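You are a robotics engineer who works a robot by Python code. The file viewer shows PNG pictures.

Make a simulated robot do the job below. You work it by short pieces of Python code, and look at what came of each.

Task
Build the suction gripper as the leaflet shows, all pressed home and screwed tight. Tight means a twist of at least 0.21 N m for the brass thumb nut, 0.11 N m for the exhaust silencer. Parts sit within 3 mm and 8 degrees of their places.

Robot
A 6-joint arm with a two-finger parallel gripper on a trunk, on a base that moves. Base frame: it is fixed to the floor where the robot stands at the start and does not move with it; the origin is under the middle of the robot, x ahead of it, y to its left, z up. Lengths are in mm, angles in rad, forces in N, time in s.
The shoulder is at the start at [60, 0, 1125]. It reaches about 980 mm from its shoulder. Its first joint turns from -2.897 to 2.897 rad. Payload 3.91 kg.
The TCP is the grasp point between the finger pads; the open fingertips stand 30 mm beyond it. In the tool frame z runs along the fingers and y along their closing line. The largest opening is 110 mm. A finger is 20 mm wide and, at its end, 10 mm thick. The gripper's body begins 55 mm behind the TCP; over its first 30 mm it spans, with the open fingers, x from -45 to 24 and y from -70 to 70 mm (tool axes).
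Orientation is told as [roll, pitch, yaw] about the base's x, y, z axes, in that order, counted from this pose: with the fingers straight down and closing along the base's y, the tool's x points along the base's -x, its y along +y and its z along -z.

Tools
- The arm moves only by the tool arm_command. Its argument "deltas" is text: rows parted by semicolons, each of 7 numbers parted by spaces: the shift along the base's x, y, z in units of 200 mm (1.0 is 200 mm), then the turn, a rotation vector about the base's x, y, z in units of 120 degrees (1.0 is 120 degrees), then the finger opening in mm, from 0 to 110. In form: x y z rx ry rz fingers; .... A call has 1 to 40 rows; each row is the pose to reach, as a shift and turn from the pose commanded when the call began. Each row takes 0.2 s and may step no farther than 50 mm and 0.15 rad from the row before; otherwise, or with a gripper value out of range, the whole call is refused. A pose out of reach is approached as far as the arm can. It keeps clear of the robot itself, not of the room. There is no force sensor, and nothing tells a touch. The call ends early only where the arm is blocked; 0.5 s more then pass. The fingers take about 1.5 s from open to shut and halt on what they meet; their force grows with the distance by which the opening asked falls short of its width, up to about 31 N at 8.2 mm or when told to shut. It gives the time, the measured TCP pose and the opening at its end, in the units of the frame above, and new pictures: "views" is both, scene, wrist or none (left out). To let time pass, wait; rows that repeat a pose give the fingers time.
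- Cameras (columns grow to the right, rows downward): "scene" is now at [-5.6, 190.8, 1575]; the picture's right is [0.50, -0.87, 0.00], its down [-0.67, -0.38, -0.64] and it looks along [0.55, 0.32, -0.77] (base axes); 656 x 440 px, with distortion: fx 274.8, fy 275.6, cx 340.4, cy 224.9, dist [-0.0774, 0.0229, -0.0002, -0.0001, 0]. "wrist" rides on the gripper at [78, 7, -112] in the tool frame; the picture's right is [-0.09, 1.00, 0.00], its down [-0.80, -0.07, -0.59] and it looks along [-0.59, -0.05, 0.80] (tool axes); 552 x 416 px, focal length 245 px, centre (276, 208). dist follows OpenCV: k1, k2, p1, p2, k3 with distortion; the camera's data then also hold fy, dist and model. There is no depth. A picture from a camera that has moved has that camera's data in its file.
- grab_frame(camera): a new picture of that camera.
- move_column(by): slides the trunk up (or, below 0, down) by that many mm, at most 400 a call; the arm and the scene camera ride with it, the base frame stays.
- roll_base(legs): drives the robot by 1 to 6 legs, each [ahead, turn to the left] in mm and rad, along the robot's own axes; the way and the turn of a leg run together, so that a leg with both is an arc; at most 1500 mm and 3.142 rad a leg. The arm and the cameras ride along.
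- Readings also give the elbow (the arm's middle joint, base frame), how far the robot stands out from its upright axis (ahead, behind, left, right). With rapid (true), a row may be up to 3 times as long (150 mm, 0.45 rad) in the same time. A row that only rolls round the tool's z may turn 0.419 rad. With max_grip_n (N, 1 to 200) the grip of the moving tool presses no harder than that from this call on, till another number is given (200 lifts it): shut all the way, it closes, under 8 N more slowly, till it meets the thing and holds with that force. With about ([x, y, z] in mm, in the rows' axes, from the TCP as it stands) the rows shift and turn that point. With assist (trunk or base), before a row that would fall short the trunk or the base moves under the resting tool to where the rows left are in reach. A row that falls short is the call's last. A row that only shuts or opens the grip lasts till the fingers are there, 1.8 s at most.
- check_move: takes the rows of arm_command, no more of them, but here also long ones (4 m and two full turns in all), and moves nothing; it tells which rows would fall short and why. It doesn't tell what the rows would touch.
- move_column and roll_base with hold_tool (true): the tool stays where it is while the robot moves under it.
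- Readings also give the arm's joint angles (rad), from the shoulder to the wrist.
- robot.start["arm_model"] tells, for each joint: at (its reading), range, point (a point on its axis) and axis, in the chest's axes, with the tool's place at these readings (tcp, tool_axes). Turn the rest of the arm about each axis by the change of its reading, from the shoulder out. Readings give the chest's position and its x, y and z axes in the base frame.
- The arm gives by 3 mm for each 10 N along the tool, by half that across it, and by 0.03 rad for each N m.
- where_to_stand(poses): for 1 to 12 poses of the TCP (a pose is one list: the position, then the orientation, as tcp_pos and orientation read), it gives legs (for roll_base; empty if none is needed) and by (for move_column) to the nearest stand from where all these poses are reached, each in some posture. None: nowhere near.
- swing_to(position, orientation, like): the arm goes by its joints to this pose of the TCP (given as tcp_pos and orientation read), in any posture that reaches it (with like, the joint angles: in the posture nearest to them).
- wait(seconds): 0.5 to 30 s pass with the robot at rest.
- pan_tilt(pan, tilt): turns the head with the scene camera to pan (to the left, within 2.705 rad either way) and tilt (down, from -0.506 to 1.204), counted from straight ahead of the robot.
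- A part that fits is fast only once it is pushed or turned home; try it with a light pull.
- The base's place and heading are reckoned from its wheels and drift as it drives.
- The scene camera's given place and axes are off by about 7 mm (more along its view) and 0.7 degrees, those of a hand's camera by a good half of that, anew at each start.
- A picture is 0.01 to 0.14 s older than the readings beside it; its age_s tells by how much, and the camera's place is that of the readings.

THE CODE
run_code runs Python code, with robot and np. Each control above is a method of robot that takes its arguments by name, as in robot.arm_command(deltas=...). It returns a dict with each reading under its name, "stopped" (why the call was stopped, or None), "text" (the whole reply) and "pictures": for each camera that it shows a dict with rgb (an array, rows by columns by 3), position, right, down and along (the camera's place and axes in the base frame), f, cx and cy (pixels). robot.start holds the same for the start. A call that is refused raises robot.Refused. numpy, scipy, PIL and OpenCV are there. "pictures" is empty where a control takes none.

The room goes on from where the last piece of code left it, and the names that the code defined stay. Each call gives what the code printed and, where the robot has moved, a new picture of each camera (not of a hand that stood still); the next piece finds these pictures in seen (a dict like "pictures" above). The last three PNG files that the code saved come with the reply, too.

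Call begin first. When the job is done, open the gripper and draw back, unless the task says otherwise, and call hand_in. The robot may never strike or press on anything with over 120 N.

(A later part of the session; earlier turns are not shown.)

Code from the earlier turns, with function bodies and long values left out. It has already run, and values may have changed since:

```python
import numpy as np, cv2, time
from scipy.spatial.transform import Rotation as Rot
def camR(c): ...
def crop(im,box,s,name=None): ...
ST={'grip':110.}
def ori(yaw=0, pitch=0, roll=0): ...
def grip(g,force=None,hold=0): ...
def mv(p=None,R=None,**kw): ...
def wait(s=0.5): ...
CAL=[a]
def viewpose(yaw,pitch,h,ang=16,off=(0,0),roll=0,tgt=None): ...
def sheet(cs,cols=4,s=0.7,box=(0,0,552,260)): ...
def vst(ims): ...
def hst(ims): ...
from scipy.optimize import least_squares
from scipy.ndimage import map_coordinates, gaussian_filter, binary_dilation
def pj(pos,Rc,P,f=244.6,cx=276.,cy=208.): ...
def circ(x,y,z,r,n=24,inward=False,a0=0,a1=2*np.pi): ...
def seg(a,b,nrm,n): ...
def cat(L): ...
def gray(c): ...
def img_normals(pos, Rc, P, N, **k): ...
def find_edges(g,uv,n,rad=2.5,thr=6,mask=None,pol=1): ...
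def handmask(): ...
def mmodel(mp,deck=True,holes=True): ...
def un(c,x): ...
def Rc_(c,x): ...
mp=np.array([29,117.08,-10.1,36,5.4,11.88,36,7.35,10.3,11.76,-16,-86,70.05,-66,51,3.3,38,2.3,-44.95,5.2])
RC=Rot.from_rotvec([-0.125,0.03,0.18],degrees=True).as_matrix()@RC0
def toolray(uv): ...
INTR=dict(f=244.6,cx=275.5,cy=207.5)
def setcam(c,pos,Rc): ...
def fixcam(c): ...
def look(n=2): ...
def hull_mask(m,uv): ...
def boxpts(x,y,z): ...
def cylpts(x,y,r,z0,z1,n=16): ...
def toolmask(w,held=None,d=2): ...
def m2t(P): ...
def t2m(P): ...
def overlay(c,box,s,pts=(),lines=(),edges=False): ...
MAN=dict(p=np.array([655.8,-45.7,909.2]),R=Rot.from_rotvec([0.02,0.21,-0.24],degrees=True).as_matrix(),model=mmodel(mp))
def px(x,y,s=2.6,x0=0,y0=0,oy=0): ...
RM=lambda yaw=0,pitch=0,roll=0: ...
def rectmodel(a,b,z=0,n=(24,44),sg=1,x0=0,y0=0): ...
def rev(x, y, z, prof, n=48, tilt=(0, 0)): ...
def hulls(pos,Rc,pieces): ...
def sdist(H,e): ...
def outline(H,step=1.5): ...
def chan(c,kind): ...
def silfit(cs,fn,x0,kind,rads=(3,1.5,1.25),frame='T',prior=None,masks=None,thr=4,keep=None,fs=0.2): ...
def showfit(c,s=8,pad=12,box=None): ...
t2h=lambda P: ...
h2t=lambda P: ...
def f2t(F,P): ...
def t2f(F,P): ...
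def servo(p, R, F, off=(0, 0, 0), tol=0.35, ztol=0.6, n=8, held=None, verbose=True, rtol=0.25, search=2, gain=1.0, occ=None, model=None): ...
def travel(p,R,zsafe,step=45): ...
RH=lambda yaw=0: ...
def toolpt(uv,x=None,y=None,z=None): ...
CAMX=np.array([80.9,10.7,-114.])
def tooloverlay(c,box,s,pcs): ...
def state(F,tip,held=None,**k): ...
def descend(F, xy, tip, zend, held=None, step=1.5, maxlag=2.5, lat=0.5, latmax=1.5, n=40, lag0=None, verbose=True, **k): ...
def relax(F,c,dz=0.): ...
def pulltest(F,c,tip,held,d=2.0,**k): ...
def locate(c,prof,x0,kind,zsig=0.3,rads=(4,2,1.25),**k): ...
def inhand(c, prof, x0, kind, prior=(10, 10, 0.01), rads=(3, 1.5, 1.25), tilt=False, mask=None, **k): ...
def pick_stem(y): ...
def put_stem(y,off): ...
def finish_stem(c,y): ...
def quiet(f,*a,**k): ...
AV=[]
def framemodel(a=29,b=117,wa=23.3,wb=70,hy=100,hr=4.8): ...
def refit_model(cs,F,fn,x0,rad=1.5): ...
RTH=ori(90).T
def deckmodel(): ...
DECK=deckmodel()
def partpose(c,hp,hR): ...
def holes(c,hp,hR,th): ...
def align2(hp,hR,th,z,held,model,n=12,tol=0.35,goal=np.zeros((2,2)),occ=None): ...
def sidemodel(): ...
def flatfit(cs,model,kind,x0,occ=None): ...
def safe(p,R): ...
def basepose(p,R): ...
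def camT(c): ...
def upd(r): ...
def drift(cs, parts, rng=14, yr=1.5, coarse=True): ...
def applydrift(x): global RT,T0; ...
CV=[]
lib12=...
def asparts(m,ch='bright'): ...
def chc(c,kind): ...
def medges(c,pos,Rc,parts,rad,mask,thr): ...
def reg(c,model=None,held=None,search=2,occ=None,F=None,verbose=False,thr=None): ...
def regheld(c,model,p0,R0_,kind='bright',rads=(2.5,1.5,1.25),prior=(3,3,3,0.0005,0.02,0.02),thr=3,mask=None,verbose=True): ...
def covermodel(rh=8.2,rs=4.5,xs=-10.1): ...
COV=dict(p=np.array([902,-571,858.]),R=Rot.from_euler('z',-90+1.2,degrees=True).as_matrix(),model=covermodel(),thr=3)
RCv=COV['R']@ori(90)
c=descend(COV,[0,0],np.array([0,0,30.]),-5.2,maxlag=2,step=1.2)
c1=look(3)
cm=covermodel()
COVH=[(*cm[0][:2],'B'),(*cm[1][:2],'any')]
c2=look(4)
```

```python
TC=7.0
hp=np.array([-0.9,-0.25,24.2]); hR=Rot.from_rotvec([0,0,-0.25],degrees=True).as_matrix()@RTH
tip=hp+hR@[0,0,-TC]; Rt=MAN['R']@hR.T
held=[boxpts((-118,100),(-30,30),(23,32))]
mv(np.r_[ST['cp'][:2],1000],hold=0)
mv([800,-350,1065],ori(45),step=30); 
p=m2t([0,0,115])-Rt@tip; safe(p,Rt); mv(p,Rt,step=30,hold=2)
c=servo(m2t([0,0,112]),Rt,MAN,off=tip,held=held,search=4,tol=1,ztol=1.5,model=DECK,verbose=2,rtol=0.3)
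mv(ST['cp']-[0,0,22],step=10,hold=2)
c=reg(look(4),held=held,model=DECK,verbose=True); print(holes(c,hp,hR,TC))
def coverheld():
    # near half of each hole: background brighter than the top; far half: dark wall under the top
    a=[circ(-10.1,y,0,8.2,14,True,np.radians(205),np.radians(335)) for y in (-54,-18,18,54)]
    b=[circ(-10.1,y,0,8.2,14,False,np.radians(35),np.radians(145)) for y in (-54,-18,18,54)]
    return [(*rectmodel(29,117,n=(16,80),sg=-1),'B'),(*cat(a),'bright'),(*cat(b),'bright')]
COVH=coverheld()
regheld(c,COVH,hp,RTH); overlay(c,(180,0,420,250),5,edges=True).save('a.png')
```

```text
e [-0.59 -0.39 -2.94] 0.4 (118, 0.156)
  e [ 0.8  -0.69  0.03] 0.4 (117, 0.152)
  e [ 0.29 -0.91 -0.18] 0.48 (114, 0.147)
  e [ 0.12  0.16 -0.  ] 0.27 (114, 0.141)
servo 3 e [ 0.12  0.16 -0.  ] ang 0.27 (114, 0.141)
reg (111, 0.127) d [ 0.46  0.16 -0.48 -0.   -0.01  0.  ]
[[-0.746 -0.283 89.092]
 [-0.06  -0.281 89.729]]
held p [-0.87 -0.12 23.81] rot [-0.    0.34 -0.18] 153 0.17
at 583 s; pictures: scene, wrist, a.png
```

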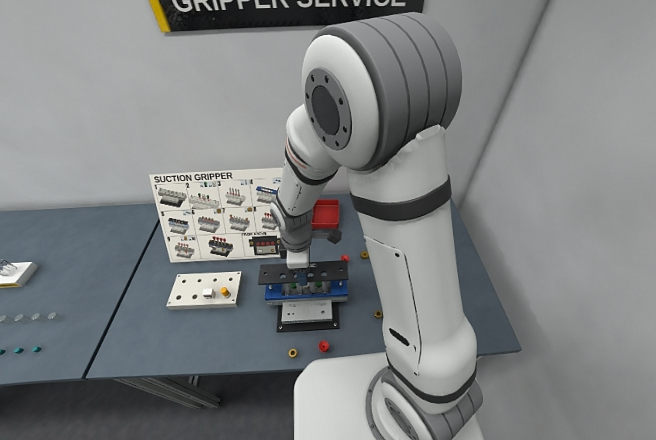

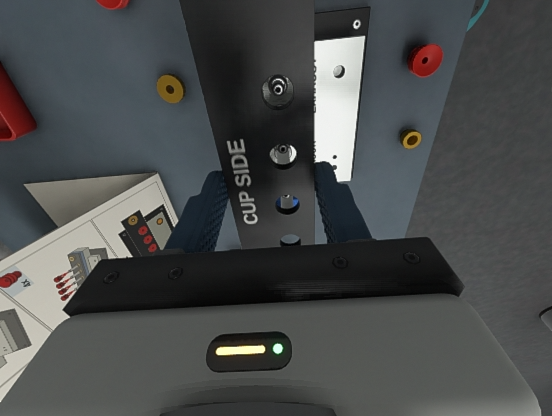

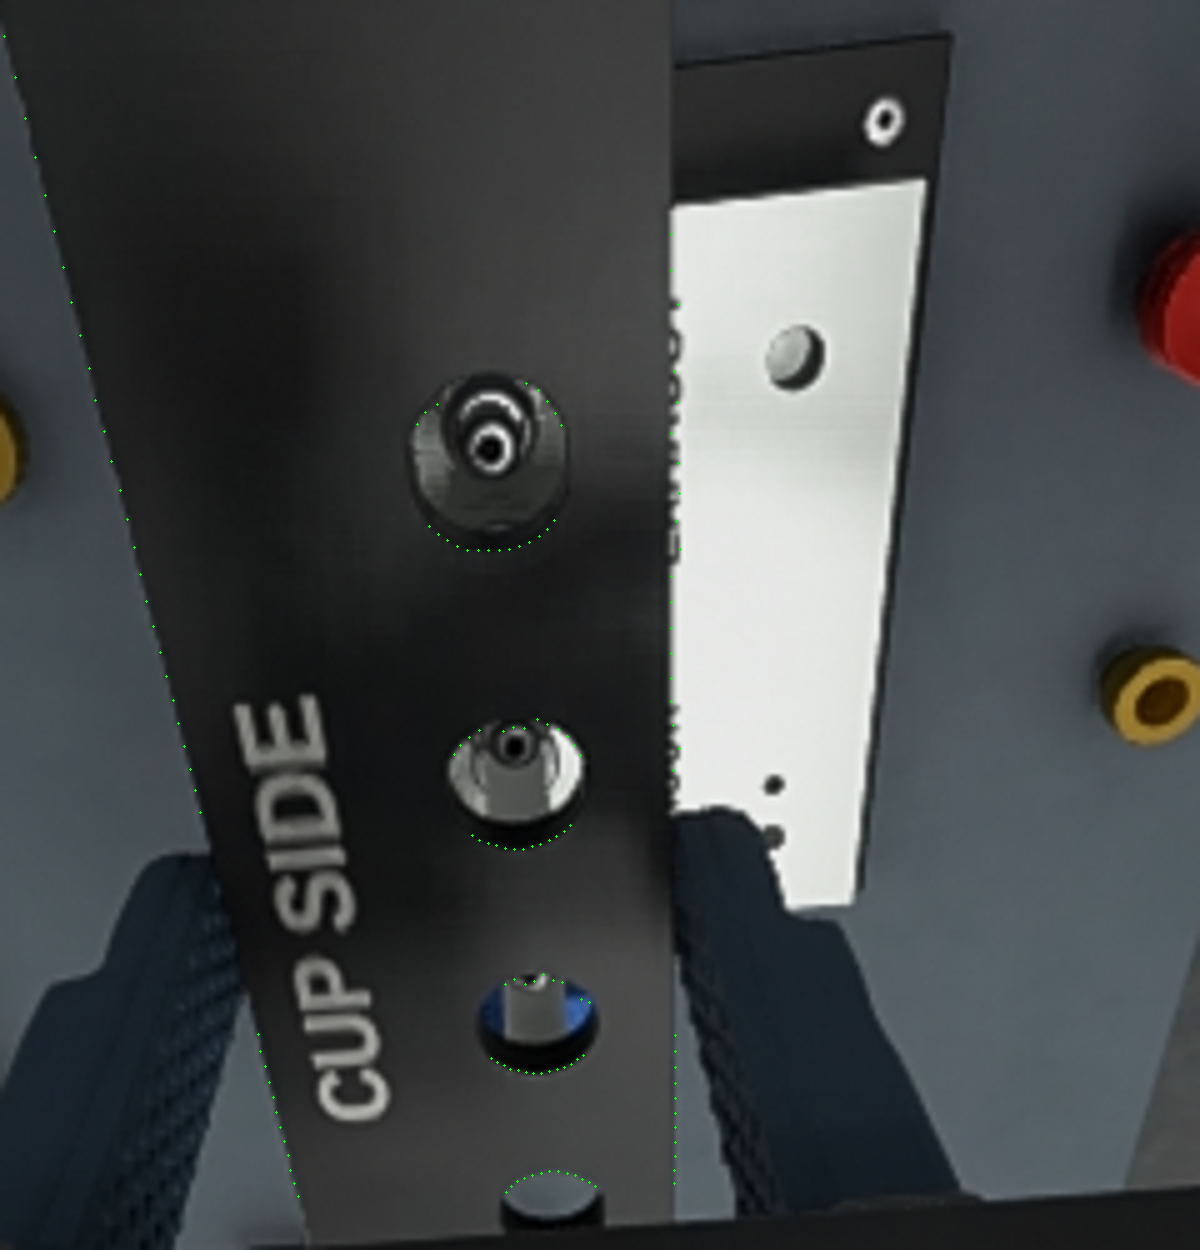

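```python
hp=np.array([-0.87,-0.15,23.9]); hR=Rot.from_rotvec([0,0.2,-0.22],degrees=True).as_matrix()@RTH
tip=hp+hR@[0,0,-TC]
c=quiet(descend,MAN,[0,0],tip,60,held,maxlag=2.5,model=DECK,step=2.5,lat=0.5,latmax=2.5)
regheld(c,COVH,hp,RTH); print(holes(c,hp,hR,TC))
assert c['why']=='reached'
c=quiet(descend,MAN,[0,0],tip,35,held,maxlag=2.8,model=DECK,step=3,lat=0.5,latmax=2.5)
regheld(c,COVH,hp,RTH); print(holes(c,hp,hR,TC))
assert c['why']=='reached'
c=align2(hp,hR,TC,32.5,held,DECK,tol=0.5,n=8)
overlay(c,(180,0,420,250),5,edges=True).save('a.png')
```

```text
descend reached tip [-0.7   0.09 59.42] give [-0.8   0.02  1.23]
held p [-1.03 -0.17 24.  ] rot [-0.   -0.24 -0.36] 120 0.171
[[-0.982  0.091 58.895]
 [-0.412  0.095 59.952]]
descend reached tip [ 0.34 -0.26 33.86] give [ 1.04 -0.06 -0.76]
held p [-0.43 -0.24 24.25] rot [ 0.    0.1  -0.25] 113 0.127
[[ 0.027 -0.267 33.125]
 [ 0.66  -0.261 34.594]]
  holes [ 0.03 -0.27 33.12  0.66 -0.26 34.59] lag [-0.4  1.4 -0.1] (101, 0.095)
  holes [-0.21 -0.93 33.01 -0.82 -0.93 33.2 ] lag [-1.   0.3  0.1] (101, 0.1)
  holes [ 1.01  0.32 32.84  0.4   0.32 32.83] lag [-0.1  0.9 -0.2] (101, 0.105)
  holes [ 0.15 -0.47 32.68 -0.41 -0.47 32.85] lag [-0.5  0.3 -0.3] (101, 0.106)
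  holes [ 0.19  0.32 32.53  1.5   0.33 32.87] lag [ 0.4  0.8 -0.4] (102, 0.093)
  holes [ 0.38  0.47 33.26 -0.2   0.47 33.57] lag [0.3 1.2 0.4] (101, 0.1)
  holes [ 0.49 -0.58 32.44 -0.13 -0.58 32.58] lag [0.4 0.5 0.1] (101, 0.117)
  holes [ 0.62 -0.53 32.58 -0.03 -0.53 32.7 ] lag [0.6 0.1 0.2] (101, 0.102)
  holes [-1.15  0.82 31.95  0.17  0.82 32.51] lag [ 0.1  1.1 -0.2] (101, 0.114)
align2 8 [-1.15  0.82 31.95  0.17  0.82 32.51]
at 605 s; pictures: scene, wrist, a.png
```

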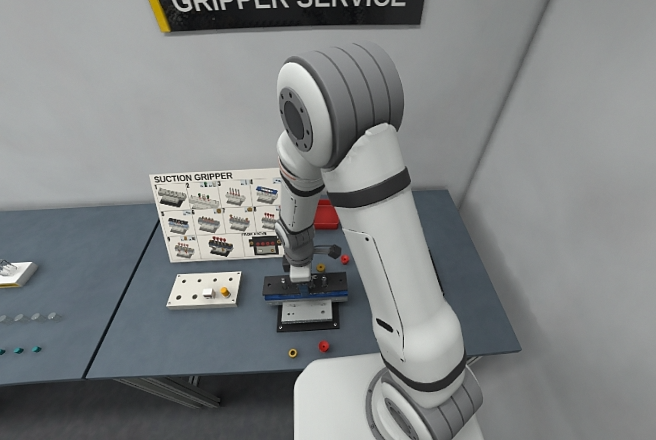

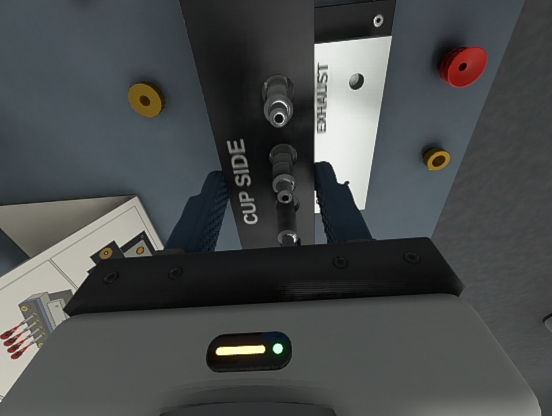

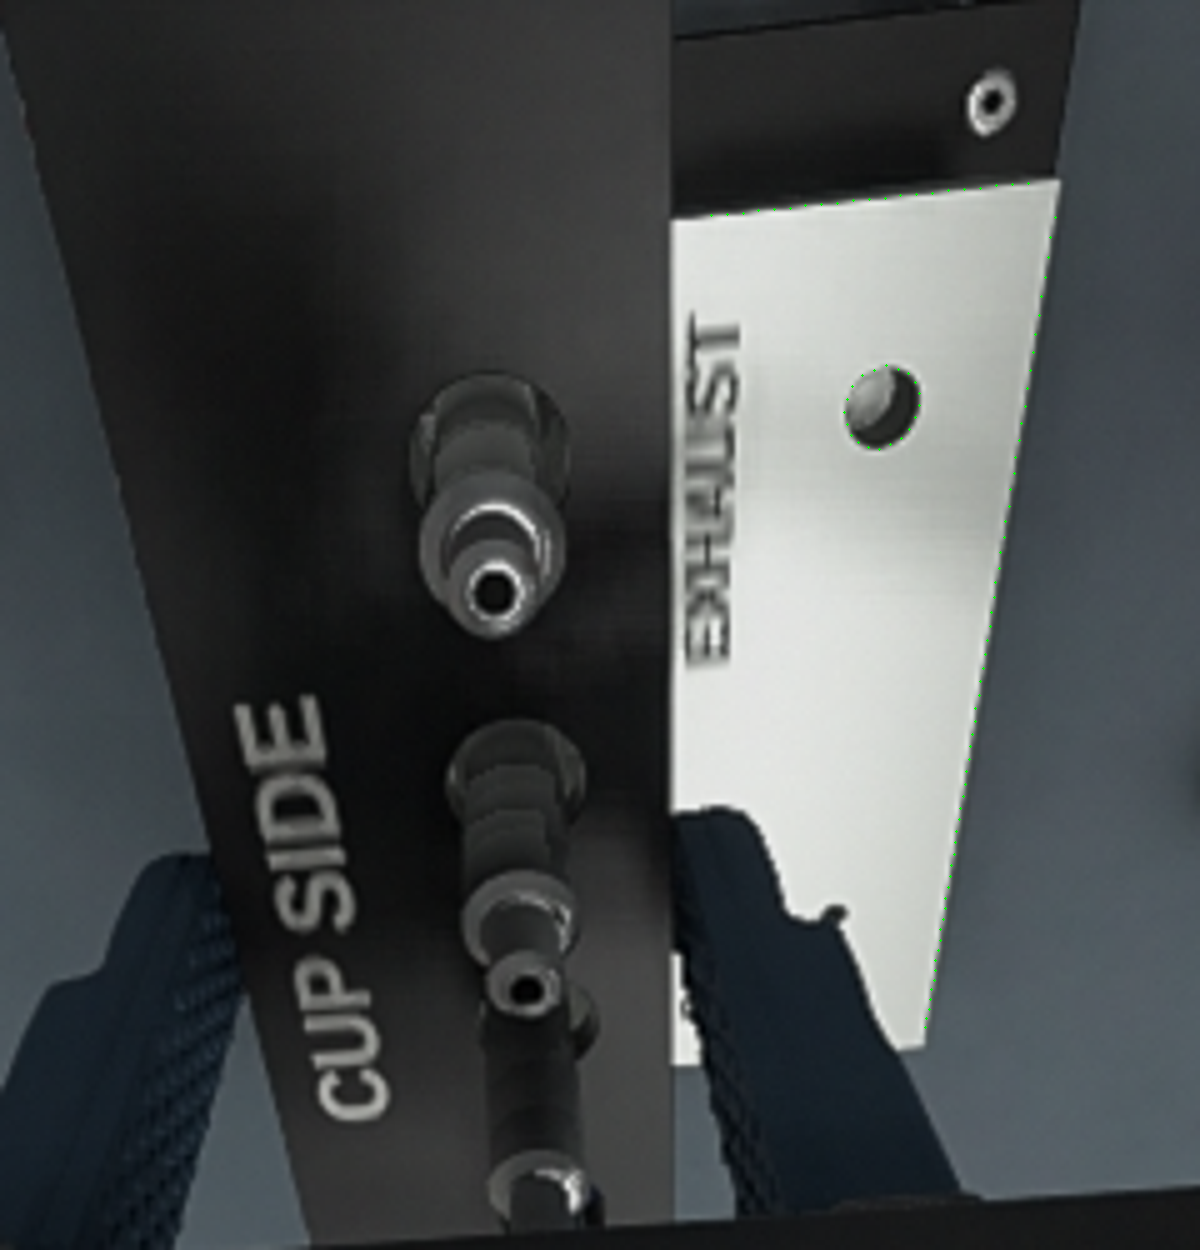

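```python
def align2(hp,hR,th,z,held,model,n=12,tol=0.35,occ=None):
    acc=np.zeros(3)
    for i in range(n+1):
        c=reg(look(1),held=held,model=model,occ=occ); h=holes(c,hp,hR,th); m=h.mean(0); yaw=(h[0,0]-h[1,0])/200
        print('  holes',h.round(2).ravel(),'lag',(c['vp']-c['cp']).round(1),c['fit'])
        if (np.hypot(h[:,0],h[:,1]).max()<tol and abs(m[2]-z)<1.2) or i==n: break
        d=np.r_[-m[:2]*0.5,(z-m[2])*0.5 if abs(m[2]-z)>0.7 else 0]; acc+=d
        if np.abs(acc).max()>4.5: print('align2: does not follow'); break
        mv(ST['cp']+MAN['R']@d,Rot.from_euler('z',0.4*yaw if abs(yaw)>0.0035 else 0).as_matrix()@ST['cR'],hold=2)
    print('align2',i,h.round(2).ravel())
    return c
hp=np.array([-0.75,-0.2,24.0]); tip=hp+hR@[0,0,-TC]
c=align2(hp,hR,TC,32.2,held,DECK,tol=0.6,n=10)
c=descend(MAN,[0,0],tip,12,held,maxlag=2.6,model=DECK,step=1.3,lat=0.35); print(holes(c,hp,hR,TC))
hp2,hR2=regheld(c,COVH,hp,RTH); print(holes(c,hp2,hR2,TC))
```

```text
holes [-1.1   0.7  31.84  0.22  0.7  32.4 ] lag [ 0.1  1.1 -0.2] (101, 0.117)
  holes [-1.09  0.68 31.84  0.21  0.69 32.41] lag [-0.1  1.5 -0.2] (101, 0.115)
  holes [-0.9  -0.25 33.03  0.35 -0.25 33.61] lag [-0.2  0.9  1. ] (101, 0.108)
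  holes [ 0.21 -0.23 32.01 -0.29 -0.23 32.47] lag [-0.1  0.8  0.5] (101, 0.1)
align2 3 [ 0.21 -0.23 32.01 -0.29 -0.23 32.47]
  tip [-0.04 -0.23 32.25] give [0. 0. 0.] w 57.6 101
  tip [-0.56  0.   31.36] give [-0.54  0.15  0.41] w 57.6 101
  tip [-0.35  0.08 29.16] give [-0.52  0.23 -0.49] w 57.6 101
  tip [-0.07  0.08 28.14] give [-0.36  0.26 -0.2 ] w 57.6 101
  tip [-0.07  0.12 28.27] give [-0.39  0.33  1.22] w 57.6 101
  tip [ 0.31 -0.6  27.2 ] give [-0.03 -0.35  1.45] w 57.6 101
  tip [ 0.51 -0.55 25.5 ] give [ 0.27 -0.51  1.05] w 57.6 102
  tip [-0.18 -0.22 24.4 ] give [-0.24 -0.38  1.25] w 57.6 101
  tip [ 0.   -0.18 23.27] give [-0.12 -0.41  1.43] w 57.6 101
  tip [ 0.24 -0.09 21.39] give [ 0.12 -0.39  0.84] w 57.6 102
  tip [ 0.42  0.02 18.85] give [ 0.38 -0.31 -0.4 ] w 57.6 102
  tip [ 0.67  0.12 17.84] give [ 0.78 -0.21 -0.11] w 57.6 102
  tip [-0.03  0.33 16.8 ] give [0.31 0.05 0.15] w 57.6 102
  tip [ 0.41 -0.56 16.51] give [ 0.75 -0.72  1.16] w 57.6 102
  tip [-0.04 -0.24 16.26] give [ 0.44 -0.59  2.21] w 57.6 102
  tip [-0.18 -0.15 16.17] give [ 0.29 -0.59  3.11] w 57.6 102
descend contact tip [-0.18 -0.15 16.17] give [ 0.29 -0.59  3.11]
[[-0.114 -0.147 16.117]
 [-0.237 -0.147 16.214]]
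held p [-0.47 -0.2  23.91] rot [ 0.    0.06 -0.31] 106 0.115
[[-0.263 -0.408 16.443]
 [-0.088 -0.408 16.057]]
at 617 s; pictures: scene, wrist
```

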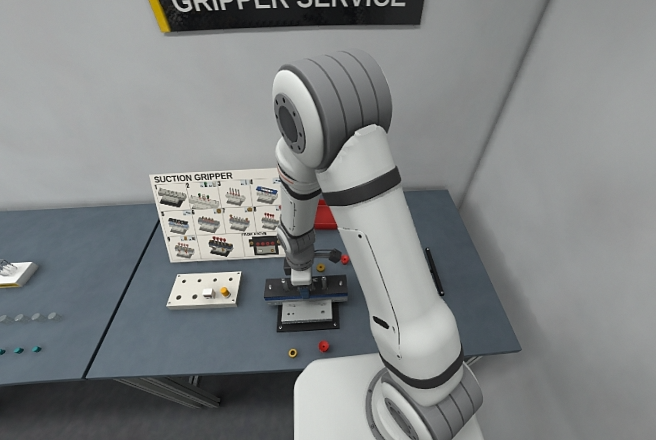

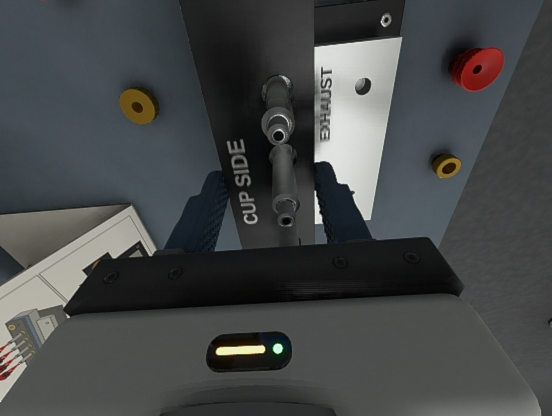

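```python
c=descend(MAN,[0,0],tip,12,held,maxlag=5,model=DECK,step=1.3,lat=0,lag0=c['lag0'])
relax(MAN,c,-0.5); grip(72,hold=1); c=state(MAN,tip,held,model=DECK); print(c['tip']); regheld(c,COVH,hp,RTH)
mv(ST['cp']+[0,0,90],step=15,hold=1); grip(110)
AV3=[]
for args in [(60,10,280,14),(0,0,270,10),(10,15,260,28),(50,25,260,25)]:
    p,R=viewpose(*args,tgt=m2t([-20,0,10])); print(t2m(p).round())
    try: safe(p,R)
    except Exception as e: print(e); continue
    mv(p,R,hold=2); AV3.append(reg(look(4),search=4,verbose=True,model=DECK))
vst([overlay(c,(110,20,440,220),4,pts=[m2t(rectmodel(29,117,14)[0]),m2t(rectmodel(29,117,21)[0]),m2t(rectmodel(29,117,0)[0])]) for c in AV3[1:3]]).save('a.png')
```

```text
tip [-0.18 -0.15 16.17] give [ 0.29 -0.59  3.11] w 57.6 102
  tip [-0.21  0.18 16.05] give [ 0.26 -0.26  4.29] w 57.6 102
  tip [-0.17  0.31 16.11] give [ 0.3  -0.14  5.65] w 57.6 102
descend contact tip [-0.17  0.31 16.11] give [ 0.3  -0.14  5.65]
[-0.317  0.504 15.204]
held p [-0.52 -0.16 23.79] rot [ 0.    0.05 -0.32] 131 0.088
[-23. -19. 169.]
reg (138, 0.08) d [ 0.24  0.45  0.68 -0.01  0.   -0.07]
[ 11.  -7. 164.]
reg (133, 0.103) d [-0.23  1.69 -0.44  0.01  0.    0.  ]
[-91. -20. 112.]
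would fall short: row 2 (row 2: joint 3 at its end (1 is at the shoulder); short by 30.0 mm and 0.07 rad; the last pose is in reach with the trunk moved by -150.0 mm; with assist the robot looks for a place from which the rows are in reach)
[-67. -67. 108.]
would fall short: row 3, 4 (row 3: joint 3 at its end (1 is at the shoulder); short by 23.0 mm and 0.192 rad; the last pose is in reach with the trunk moved by -200.0 mm; with assist the robot looks for a place from which the rows are in reach)
at 627 s; pictures: scene, wrist, a.png
```

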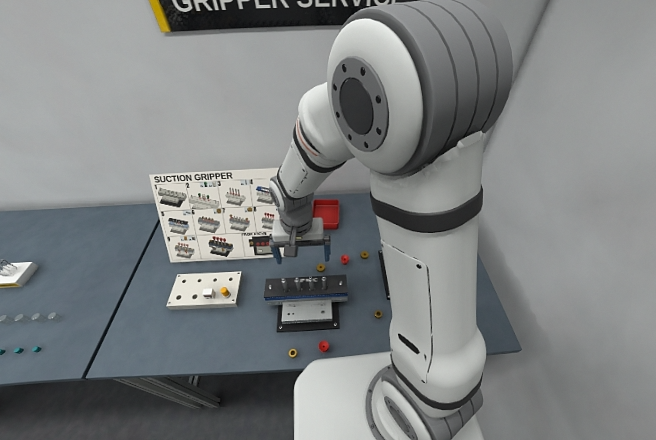

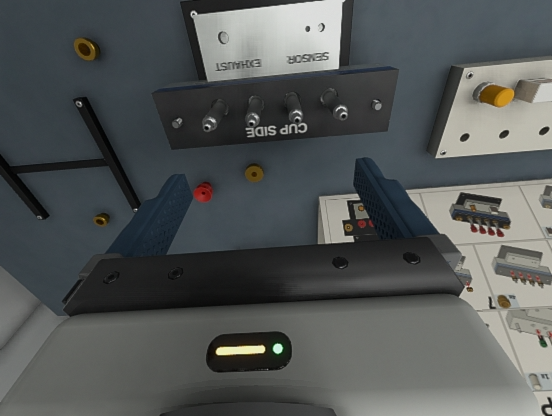

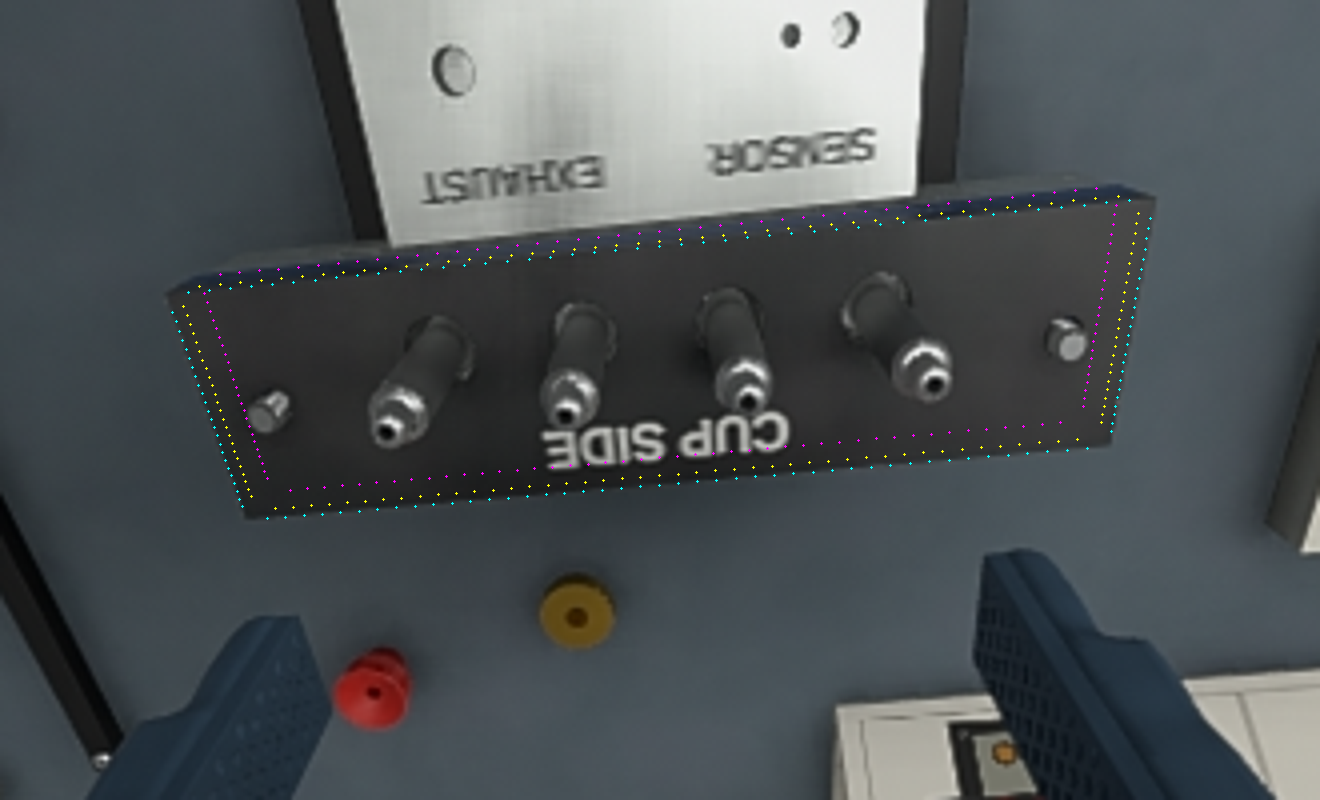

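```python
m3=cat([seg((29,-114,0),(29,114,0),(1,0,0),60),seg((-26,117,0),(26,117,0),(0,1,0),20),seg((-26,-117,0),(26,-117,0),(0,-1,0),20)])
def zfit(cs,model,kind,x0):
    P,N=model; x=np.array(x0,float)
    for rad in (2.5,1.25):
        E=[medges(c,c['position'],camR(c),[(m2t(P+x),N@MAN['R'].T,kind)],rad,c['mask'],3) for c in cs]; xb=x.copy()
        so=least_squares(lambda x:np.concatenate([((pj(c['position'],camR(c),Pw+MAN['R']@(x-xb),**INTR)-e)*n).sum(1) for c,(Pw,e,n) in zip(cs,E)]),x,loss='soft_l1',f_scale=0.15); x=so.x
    print(x.round(2),len(so.fun),np.median(np.abs(so.fun)).round(3))
zfit(AV3,m3,'blue',[0,0,21.5]); zfit(AV3[1:],m3,'B',[0,0,21.5])
grip(60)
BDV=[]
for i,args in enumerate([(0,0,190,3),(0,30,190,14),(-50,35,190,16)]):
    p,R=viewpose(*args,tgt=[1057,-385,860]); print(p)
    try: safe(p,R)
    except Exception as e: print(e); continue
    if not BDV: travel(p,R,1050)
    else: mv(p,R,hold=1)
    wait(); BDV.append(look(4))
def around(c,P,r=35,s=6):
    u=pj(c['position'],camR(c),np.array(P,float),**INTR).round().astype(int); return crop(c,(u[0]-r,u[1]-r,u[0]+r,u[1]+r),s)
hst([around(c,[1057,-385,858],30,8) for c in BDV]).save('a.png')
```

```text
[-0.47  0.1  21.92] 169 0.133
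[-0.57  0.21 21.84] 100 0.097
[1125.056 -392.     937.74 ]
would fall short: row 6 (row 6: the arm is stretched; short by 38.0 mm and 0.0 rad; no clear posture reaches the last pose from here; it does with the base 100.0 mm ahead and 0.0 to the left; it does with the tool turned by [0.332, -0.401, 0.0] rad about the base axes; with assist the robot looks for a place from which the rows are in reach)
[1048.565 -392.     938.68 ]
[1039.088 -374.544  932.565]
at 635 s; pictures: scene, wrist, a.png
```

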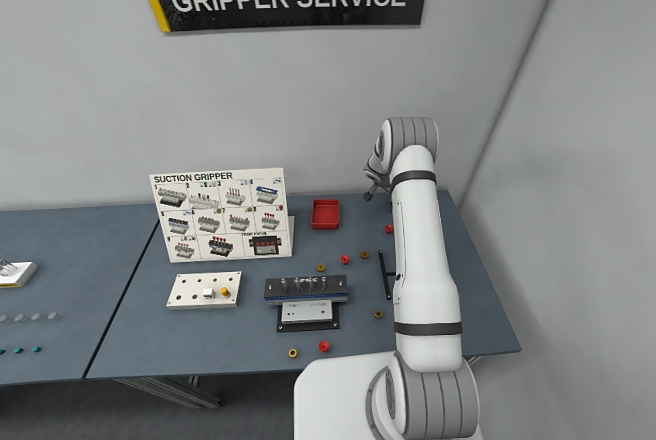

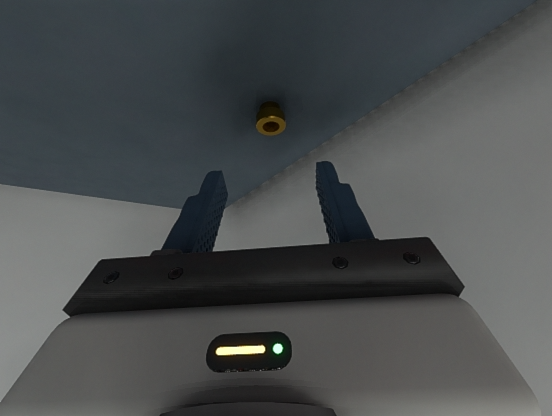

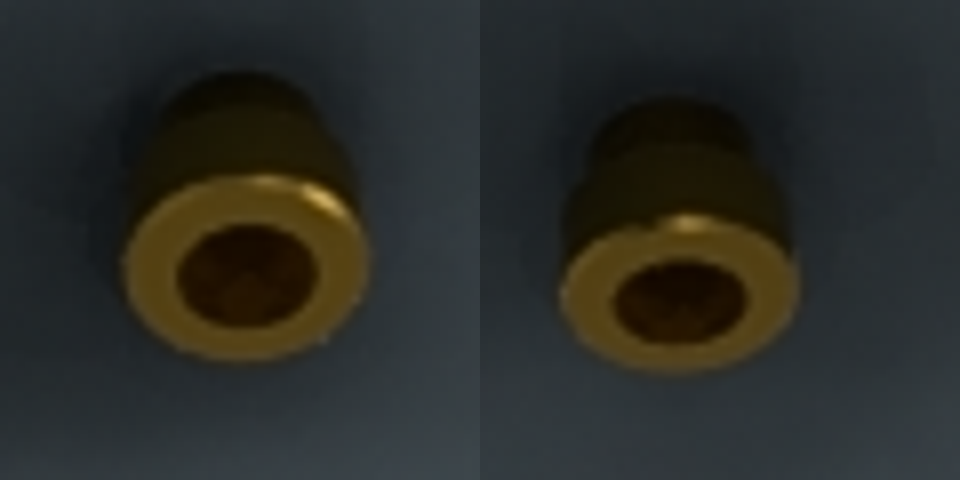

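```python
def ringfit(cs,rings,x0,prior=None,rads=(3,1.5,1.25),frame='T',thr=3,masks=None):
    # rings(x)-> list of (P,N,chan); fits x on the edges in all pictures
    x=np.array(x0,float); x0=x.copy()
    cams=[(c['position'],camR(c)) if frame=='T' else (CAMX,RC) for c in cs]
    masks=masks or [toolmask(c['w'],d=1) for c in cs]
    for rad in rads:
        E=[]
        for i,(c,cam) in enumerate(zip(cs,cams)):
            es=[]
            for k,(P,N,ch) in enumerate(rings(x,i)):
                uv,n=img_normals(*cam,P,N,**INTR); e,ok,m=find_edges(chc(c,ch),uv,n,rad,thr,masks[i],0 if ch=='any' else 1); E.append((i,k,e,n,ok)); es.append(e[ok])
            c['e']=np.vstack(es)
        def res(x):
            RR=[rings(x,i) for i in range(len(cs))]
            r=[((pj(*cams[i],RR[i][k][0],**INTR)-e)*n).sum(1)[ok] for i,k,e,n,ok in E]
            r=np.concatenate(r); r=np.sign(r)*np.sqrt(2*0.04*(np.sqrt(1+r*r/0.04)-1))
            return np.r_[r,(x-x0)*0.5/np.array(prior)] if prior is not None else r
        so=least_squares(res,x); x=so.x
    for i,c in enumerate(cs): c['ol']=np.vstack([pj(*cams[i],P,**INTR) for P,N,ch in rings(x,i)])
    n=sum(len(c['e']) for c in cs)
    return x,(n,round(float(np.median(np.abs(so.fun[:n]))),3) if n else 9)
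cs=[reg(CAL[i],occ=[],model=mmodel(mp)) for i in (4,5,9)]+[reg(AV[2],model=mmodel(mp),occ=MAN['occ'])]
rg=lambda x,i:[(*circ(x[0],x[1],x[2],x[3],32,True),'brass'),(*circ(x[0],x[1],x[2],x[4],24),'bright')]
x,q=ringfit(cs,rg,[493.6,-4.2,865,11,6.2],rads=(3,2,1.5,1.25)); print(x,q)
im1=hst([showfit(c,8) for c in cs])
x,q=ringfit(BDV,rg,[1057,-385,866,11,6.2],rads=(4,3,1.5,1.25),prior=[9,9,9,0.1,0.1]); print(x,q)
bD=x.copy()
x,q=silfit(BDV,lambda x:rev(x[0],x[1],bD[2],[[(bD[3],0),(bD[3],-x[2])],[(x[3],-x[2]),(x[3],-x[4])]]),[bD[0],bD[1],8,7.8,16],'brass',thr=2); print(x,q)
vst([im1,hst([showfit(c,10) for c in BDV])]).save('a.png')
```

```text
[493.064  -5.582 866.494  10.502   5.981] (224, 0.118)
[1050.836 -384.633  867.238   10.852    6.141] (112, 0.276)
[1050.688 -384.469    6.961    7.516   15.384] (129, 0.314)
at 635 s; pictures: a.png
```

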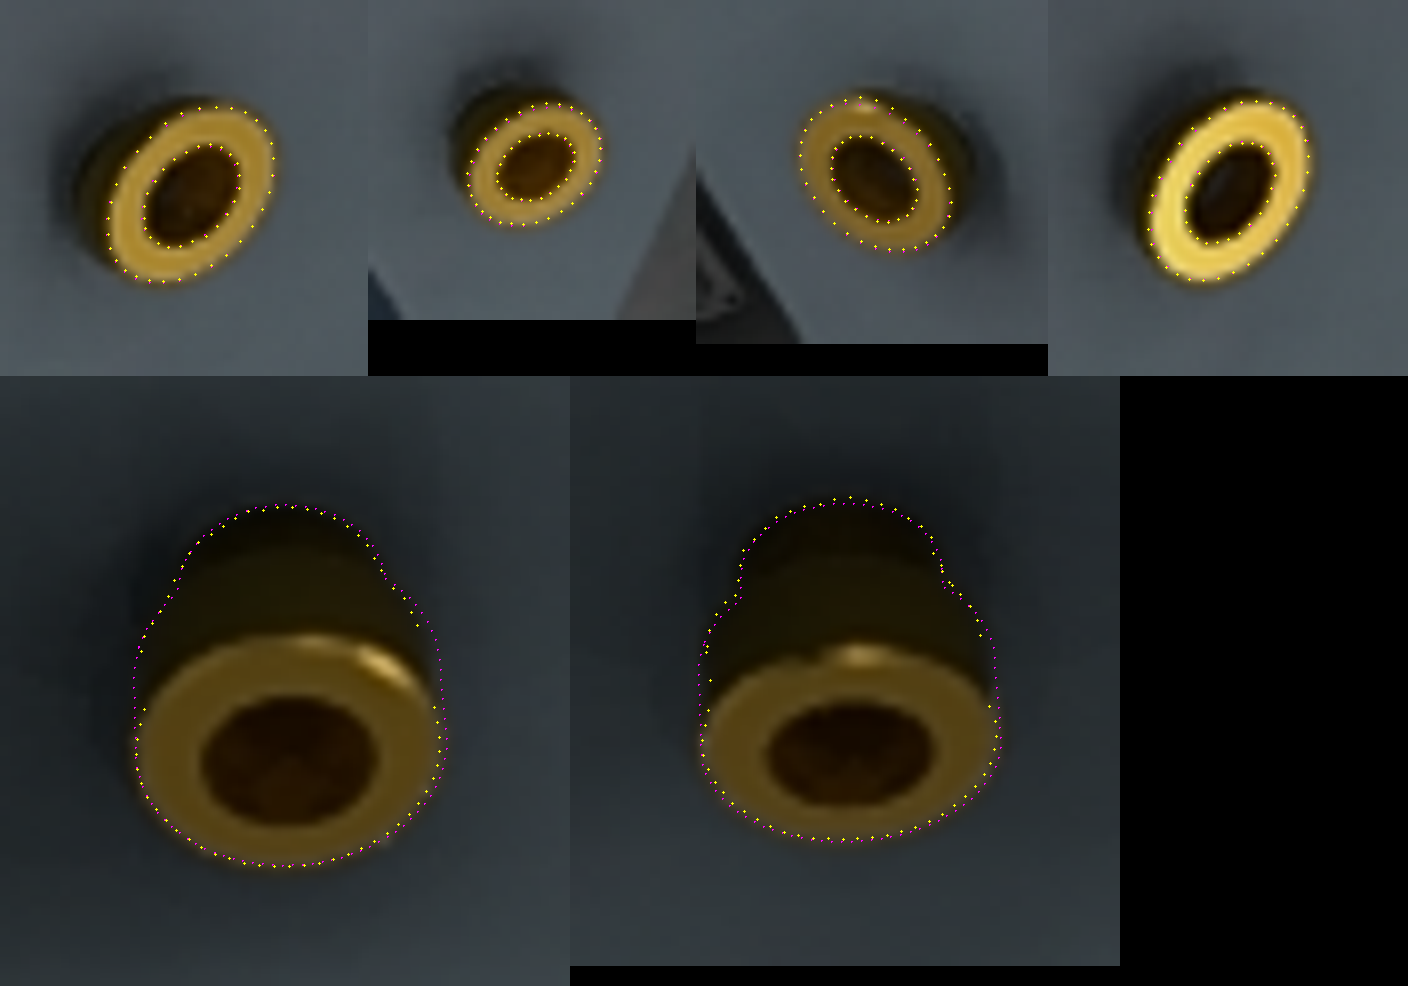

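```python
def bushring(x,i=0): return [(*circ(x[0],x[1],x[2],10.55,32,True),'brass'),(*circ(x[0],x[1],x[2],6.03,24),'bright')]
def find_top(c,ring,p0,zsig=0.4,rads=(5,3,1.5,1.25)):
    # coarse colour search first, then the edge fit
    p0=np.array(p0,float); best=(-1e9,p0); mask=toolmask(c['w'],d=1); G={}
    for dx in np.arange(-10,10.1,1):
        for dy in np.arange(-10,10.1,1):
            p=p0+[dx,dy,0]; sc=0
            for k,(P,N,ch) in enumerate(ring(p)):
                if k not in G: G[k]=(np.gradient(gaussian_filter(chc(c,ch),1.0)),img_normals(c['position'],camR(c),*ring(p0)[k][:2],**INTR)[1])
                (gy,gx),n=G[k]; u=pj(c['position'],camR(c),P,**INTR).T[::-1]
                sc+=np.clip(map_coordinates(gx,u,order=1)*n[:,0]+map_coordinates(gy,u,order=1)*n[:,1],-8,8).sum()
            if sc>best[0]: best=(sc,p)
    return ringfit([c],ring,best[1],prior=[20,20,0.02],rads=(2.5,1.5,1.25))
def pick_top(ring,p0,overlap,opening,yaw=0,zsafe=1040,force=None,lift=30):
    R=ori(yaw); p0=np.array(p0,float); grip(opening)
    ph=p0+[0,0,30+22]; safe(ph,R); travel(ph,R,zsafe)
    c=look(2); p,q=find_top(c,ring,p0); print('top at',p.round(2),q,'lag',(c['vp']-c['cp']).round(1))
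    assert q[0]>25
    goal=p+[0,0,30-overlap]; d=goal-c['vp']
    mv(ST['cp']+[d[0],d[1],0.4*d[2]],hold=1); mv(ST['cp']+[0,0,0.6*d[2]+1.5],step=8,hold=2)
    zs=[]
    for i in range(7):
        c=look(2); p2,q=find_top(c,ring,p); e=p2+[0,0,30-overlap]-c['vp']; print('  e',e.round(2),q,'lag',(c['vp']-c['cp']).round(1))
        assert q[0]>20 and np.linalg.norm(e)<7
        if np.hypot(e[0],e[1])<0.7 and abs(e[2])<0.6: break
        if i==6 or (c['vp']-c['cp'])[2]>3.5: break
        mv(ST['cp']+e*0.65,hold=2)
    c0=c
    grip(0,force=force,hold=2); c1=look(2); w1=ST['w']
    ztool=((c0['vp']+c1['vp'])[2]/2-p[2])
    mv(ST['cp']+[0,0,lift],step=8,hold=2); c2=look(3); print('w',w1,ST['w'],'ztop in tool',round(ztool,2))
    return ztool,c0,c1,c2
def held_top(c,ring,z,zsig=0.02,x0=0):
    def rg(x,i): return [(P*[1,1,0]+[0,0,x[2]],N,ch) for P,N,ch in ring([x[0],x[1],0])]
    x,q=ringfit([c],rg,[x0,0,z],prior=[20,20,zsig],frame='tool',masks=[toolmask(c['w'],d=0)],rads=(3,1.5,1.25)); print('in hand',x.round(2),q); return x
mv([1040,-380,1000],ori(-10,10),hold=0); mv([1030,-385,1000],ori(0),hold=0)
zt,c0,c1,c2=pick_top(bushring,[1050.8,-384.6,867.6],5.5,34,zsafe=960)
x=held_top(c1,bushring,zt); x=held_top(c2,bushring,zt); held_top(c2,bushring,zt,5)
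bx=(235,140,305,215)
hst([showfit(k,7,box=bx) for k in (c0,c1,c2)]).save('a.png')
```

```text
top at [1050.8  -384.87  867.6 ] (56, 0.18) lag [-0.3  1.2  0.3]
  e [ 1.16 -1.18 -1.89] (55, 0.139) lag [0.1 2.  0.7]
  e [-0.22 -0.14 -1.57] (56, 0.145) lag [0.4 1.8 1.6]
  e [-0.57  0.36  1.2 ] (56, 0.182) lag [ 0.3  1.5 -0.2]
  e [ 0.16  0.09 -0.02] (56, 0.168) lag [0.5 0.4 0.3]
w 20.5 20.5 ztop in tool 24.37
in hand [ 0.15 -0.15 24.37] (48, 0.229)
in hand [ 0.21 -0.19 24.37] (47, 0.207)
in hand [ 0.73 -0.14 23.51] (47, 0.223)
at 647 s; pictures: scene, wrist, a.png
```

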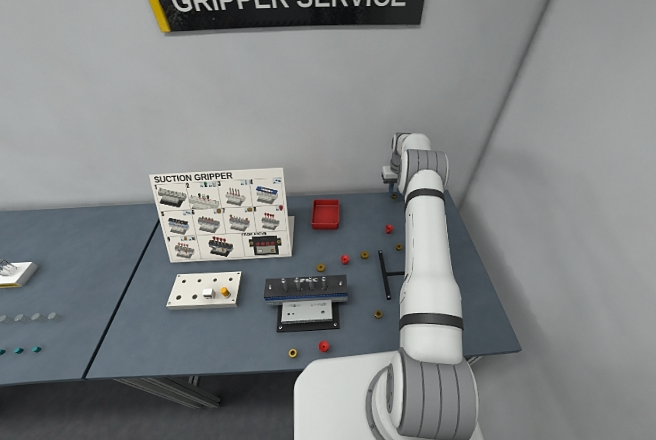

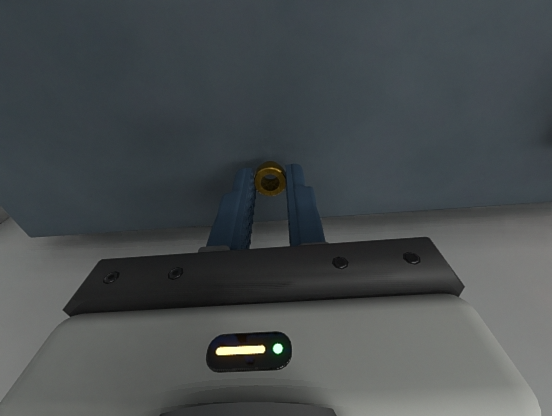

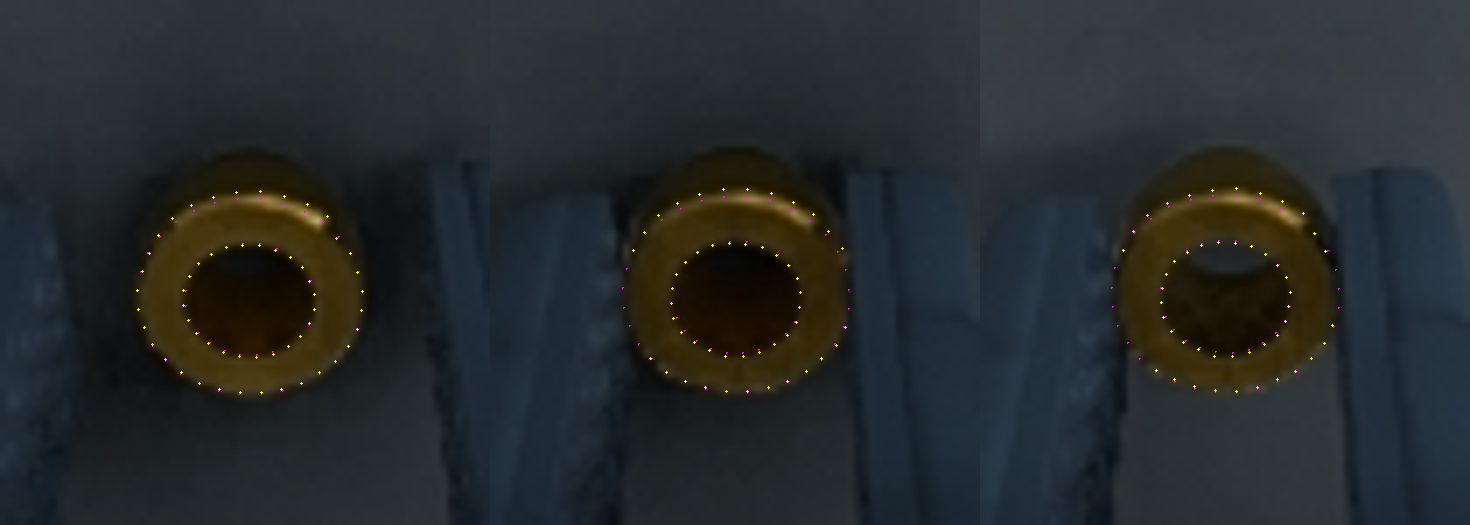

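```python
HB=15.6
MAN['model']=DECK
def thread_bush(y,xt,zt):
    tip=np.array([xt,0,zt+HB]); tgt=np.array([-10.1,y,0]); held=[cylpts(0,0,12,zt-1,zt+HB+1)]
    p=m2t(tgt+[0,0,tip[2]+81+18]); safe(p,RM()); travel(p,RM(),1055)
    c=servo(m2t(tgt+[0,0,96]),RM(),MAN,off=tip,held=held,search=4,tol=0.9,ztol=1.5)
    mv(ST['cp']-[0,0,10],step=8,hold=2)
    c=servo(m2t(tgt+[0,0,85]),RM(),MAN,off=tip,held=held,ztol=1,tol=0.6,gain=0.8)
    ims=[overlay(c,(235,130,305,215),7,pts=[m2t(circ(-10.1,y,81,3.5,16)[0])])]
    c=descend(MAN,tgt,tip,60,held,maxlag=2.8,step=2,lat=0.35)
    ims.append(crop(c,(235,130,305,215),7)); hst(ims).save('a.png')
    return c,tip,held,tgt
mv([980,-380,1000],ori(0))
c,tip,held,tgt=thread_bush(18,0.35,24.2)
held_top(c,bushring,24.37)
```

```text
servo 1 e [ 0.22 -0.49 -0.56] ang 0.26 (152, 0.103)
servo 3 e [-0.44  0.08 -0.03] ang 0.2 (152, 0.113)
  tip [-9.67 17.93 85.03] give [0. 0. 0.] w 20.5 152
  tip [-9.54 18.03 82.74] give [ 0.28  0.08 -0.29] w 20.5 152
  tip [-9.34 19.1  81.48] give [0.67 1.16 0.45] w 20.5 152
  tip [-9.24 18.7  79.36] give [1.04 1.14 0.33] w 20.5 152
  tip [-9.69 17.71 77.64] give [0.89 0.4  0.6 ] w 20.5 152
  tip [-10.62  17.81  76.36] give [0.11 0.4  1.33] w 20.5 152
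  tip [-10.52  18.92  75.09] give [0.02 1.44 2.05] w 20.5 152
  tip [-10.5   17.81  72.7 ] give [-0.1   0.65  1.02] w 20.5 152
  tip [-10.32  18.02  70.64] give [-0.06  0.79  0.96] w 20.5 152
  tip [-10.37  18.03  68.67] give [-0.19  0.81  0.98] w 20.5 151
  tip [-10.28  18.08  67.3 ] give [-0.2   0.87  1.62] w 20.5 152
  tip [-10.35  17.14  65.1 ] give [-0.33 -0.04  1.2 ] w 20.5 152
  tip [-10.14  18.16  63.91] give [-0.2   0.68  2.  ] w 20.5 152
  tip [-9.98 18.32 61.86] give [-0.06  0.89  1.35] w 20.5 152
  tip [-9.93 18.32 59.3 ] give [0.03 1.01 0.79] w 20.5 152
descend reached tip [-9.93 18.32 59.3 ] give [0.03 1.01 0.79]
in hand [ 0.35 -0.09 24.37] (41, 0.288)
at 666 s; pictures: scene, wrist, a.png
```

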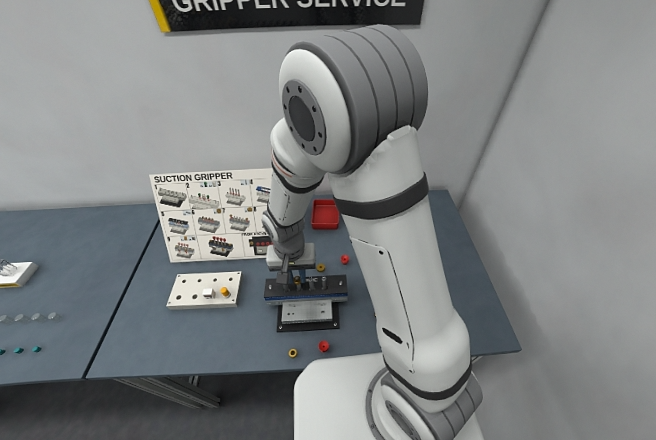

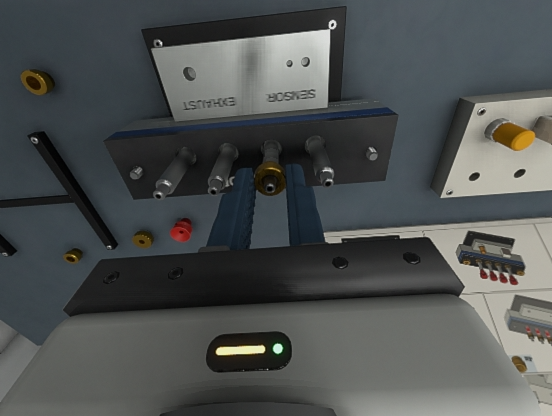

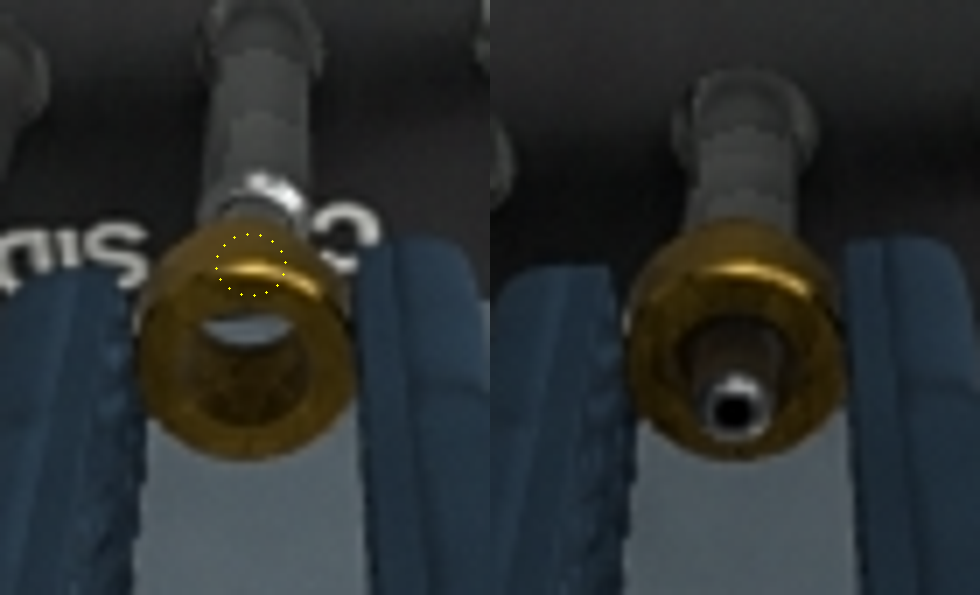

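```python
c=quiet(descend,MAN,tgt,tip,26,held,maxlag=3.2,step=3.5,lat=0.3)
assert c['why']=='reached'
c=descend(MAN,tgt,tip,11,held,maxlag=7,step=1.5,lat=0.3,latmax=1.0)
x=held_top(c,bushring,24.37)
overlay(c,(200,120,340,250),7,pts=[m2t(circ(-10.1,18,22,10.5,30)[0]),m2t(circ(-10.1,18,30,10.5,30)[0])]).save('a.png')
```

```text
descend reached tip [-10.34  17.78  25.48] give [ 0.29 -0.98 -0.67]
  tip [-10.34  17.78  25.48] give [0. 0. 0.] w 20.4 152
  tip [-10.25  17.82  24.08] give [ 0.01 -0.02  0.1 ] w 20.4 152
  tip [-10.25  17.88  23.9 ] give [-0.03 -0.02  1.42] w 20.4 152
  tip [-11.09  18.44  20.64] give [-0.92  0.5  -0.34] w 20.4 152
  tip [-10.42  18.58  20.52] give [-0.54  0.77  1.03] w 20.4 152
  tip [-10.53  19.07  18.94] give [-0.75  1.43  0.95] w 20.4 152
  tip [-10.2   18.79  17.98] give [-0.55  1.48  1.5 ] w 20.4 152
  tip [-10.2   18.53  16.5 ] give [-0.58  1.45  1.52] w 20.4 152
  tip [-10.27  18.28  16.53] give [-0.69  1.36  3.05] w 20.4 152
  tip [-10.26  18.3   16.49] give [-0.73  1.47  4.51] w 20.4 152
  tip [-10.27  18.24  16.5 ] give [-0.78  1.45  6.02] w 20.4 152
  tip [-10.23  18.29  16.32] give [-0.79  1.5   7.34] w 20.5 152
descend contact tip [-10.23  18.29  16.32] give [-0.79  1.5   7.34]
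in hand [ 0.82 -0.4  24.37] (12, 0.258)
at 681 s; pictures: scene, wrist, a.png
```

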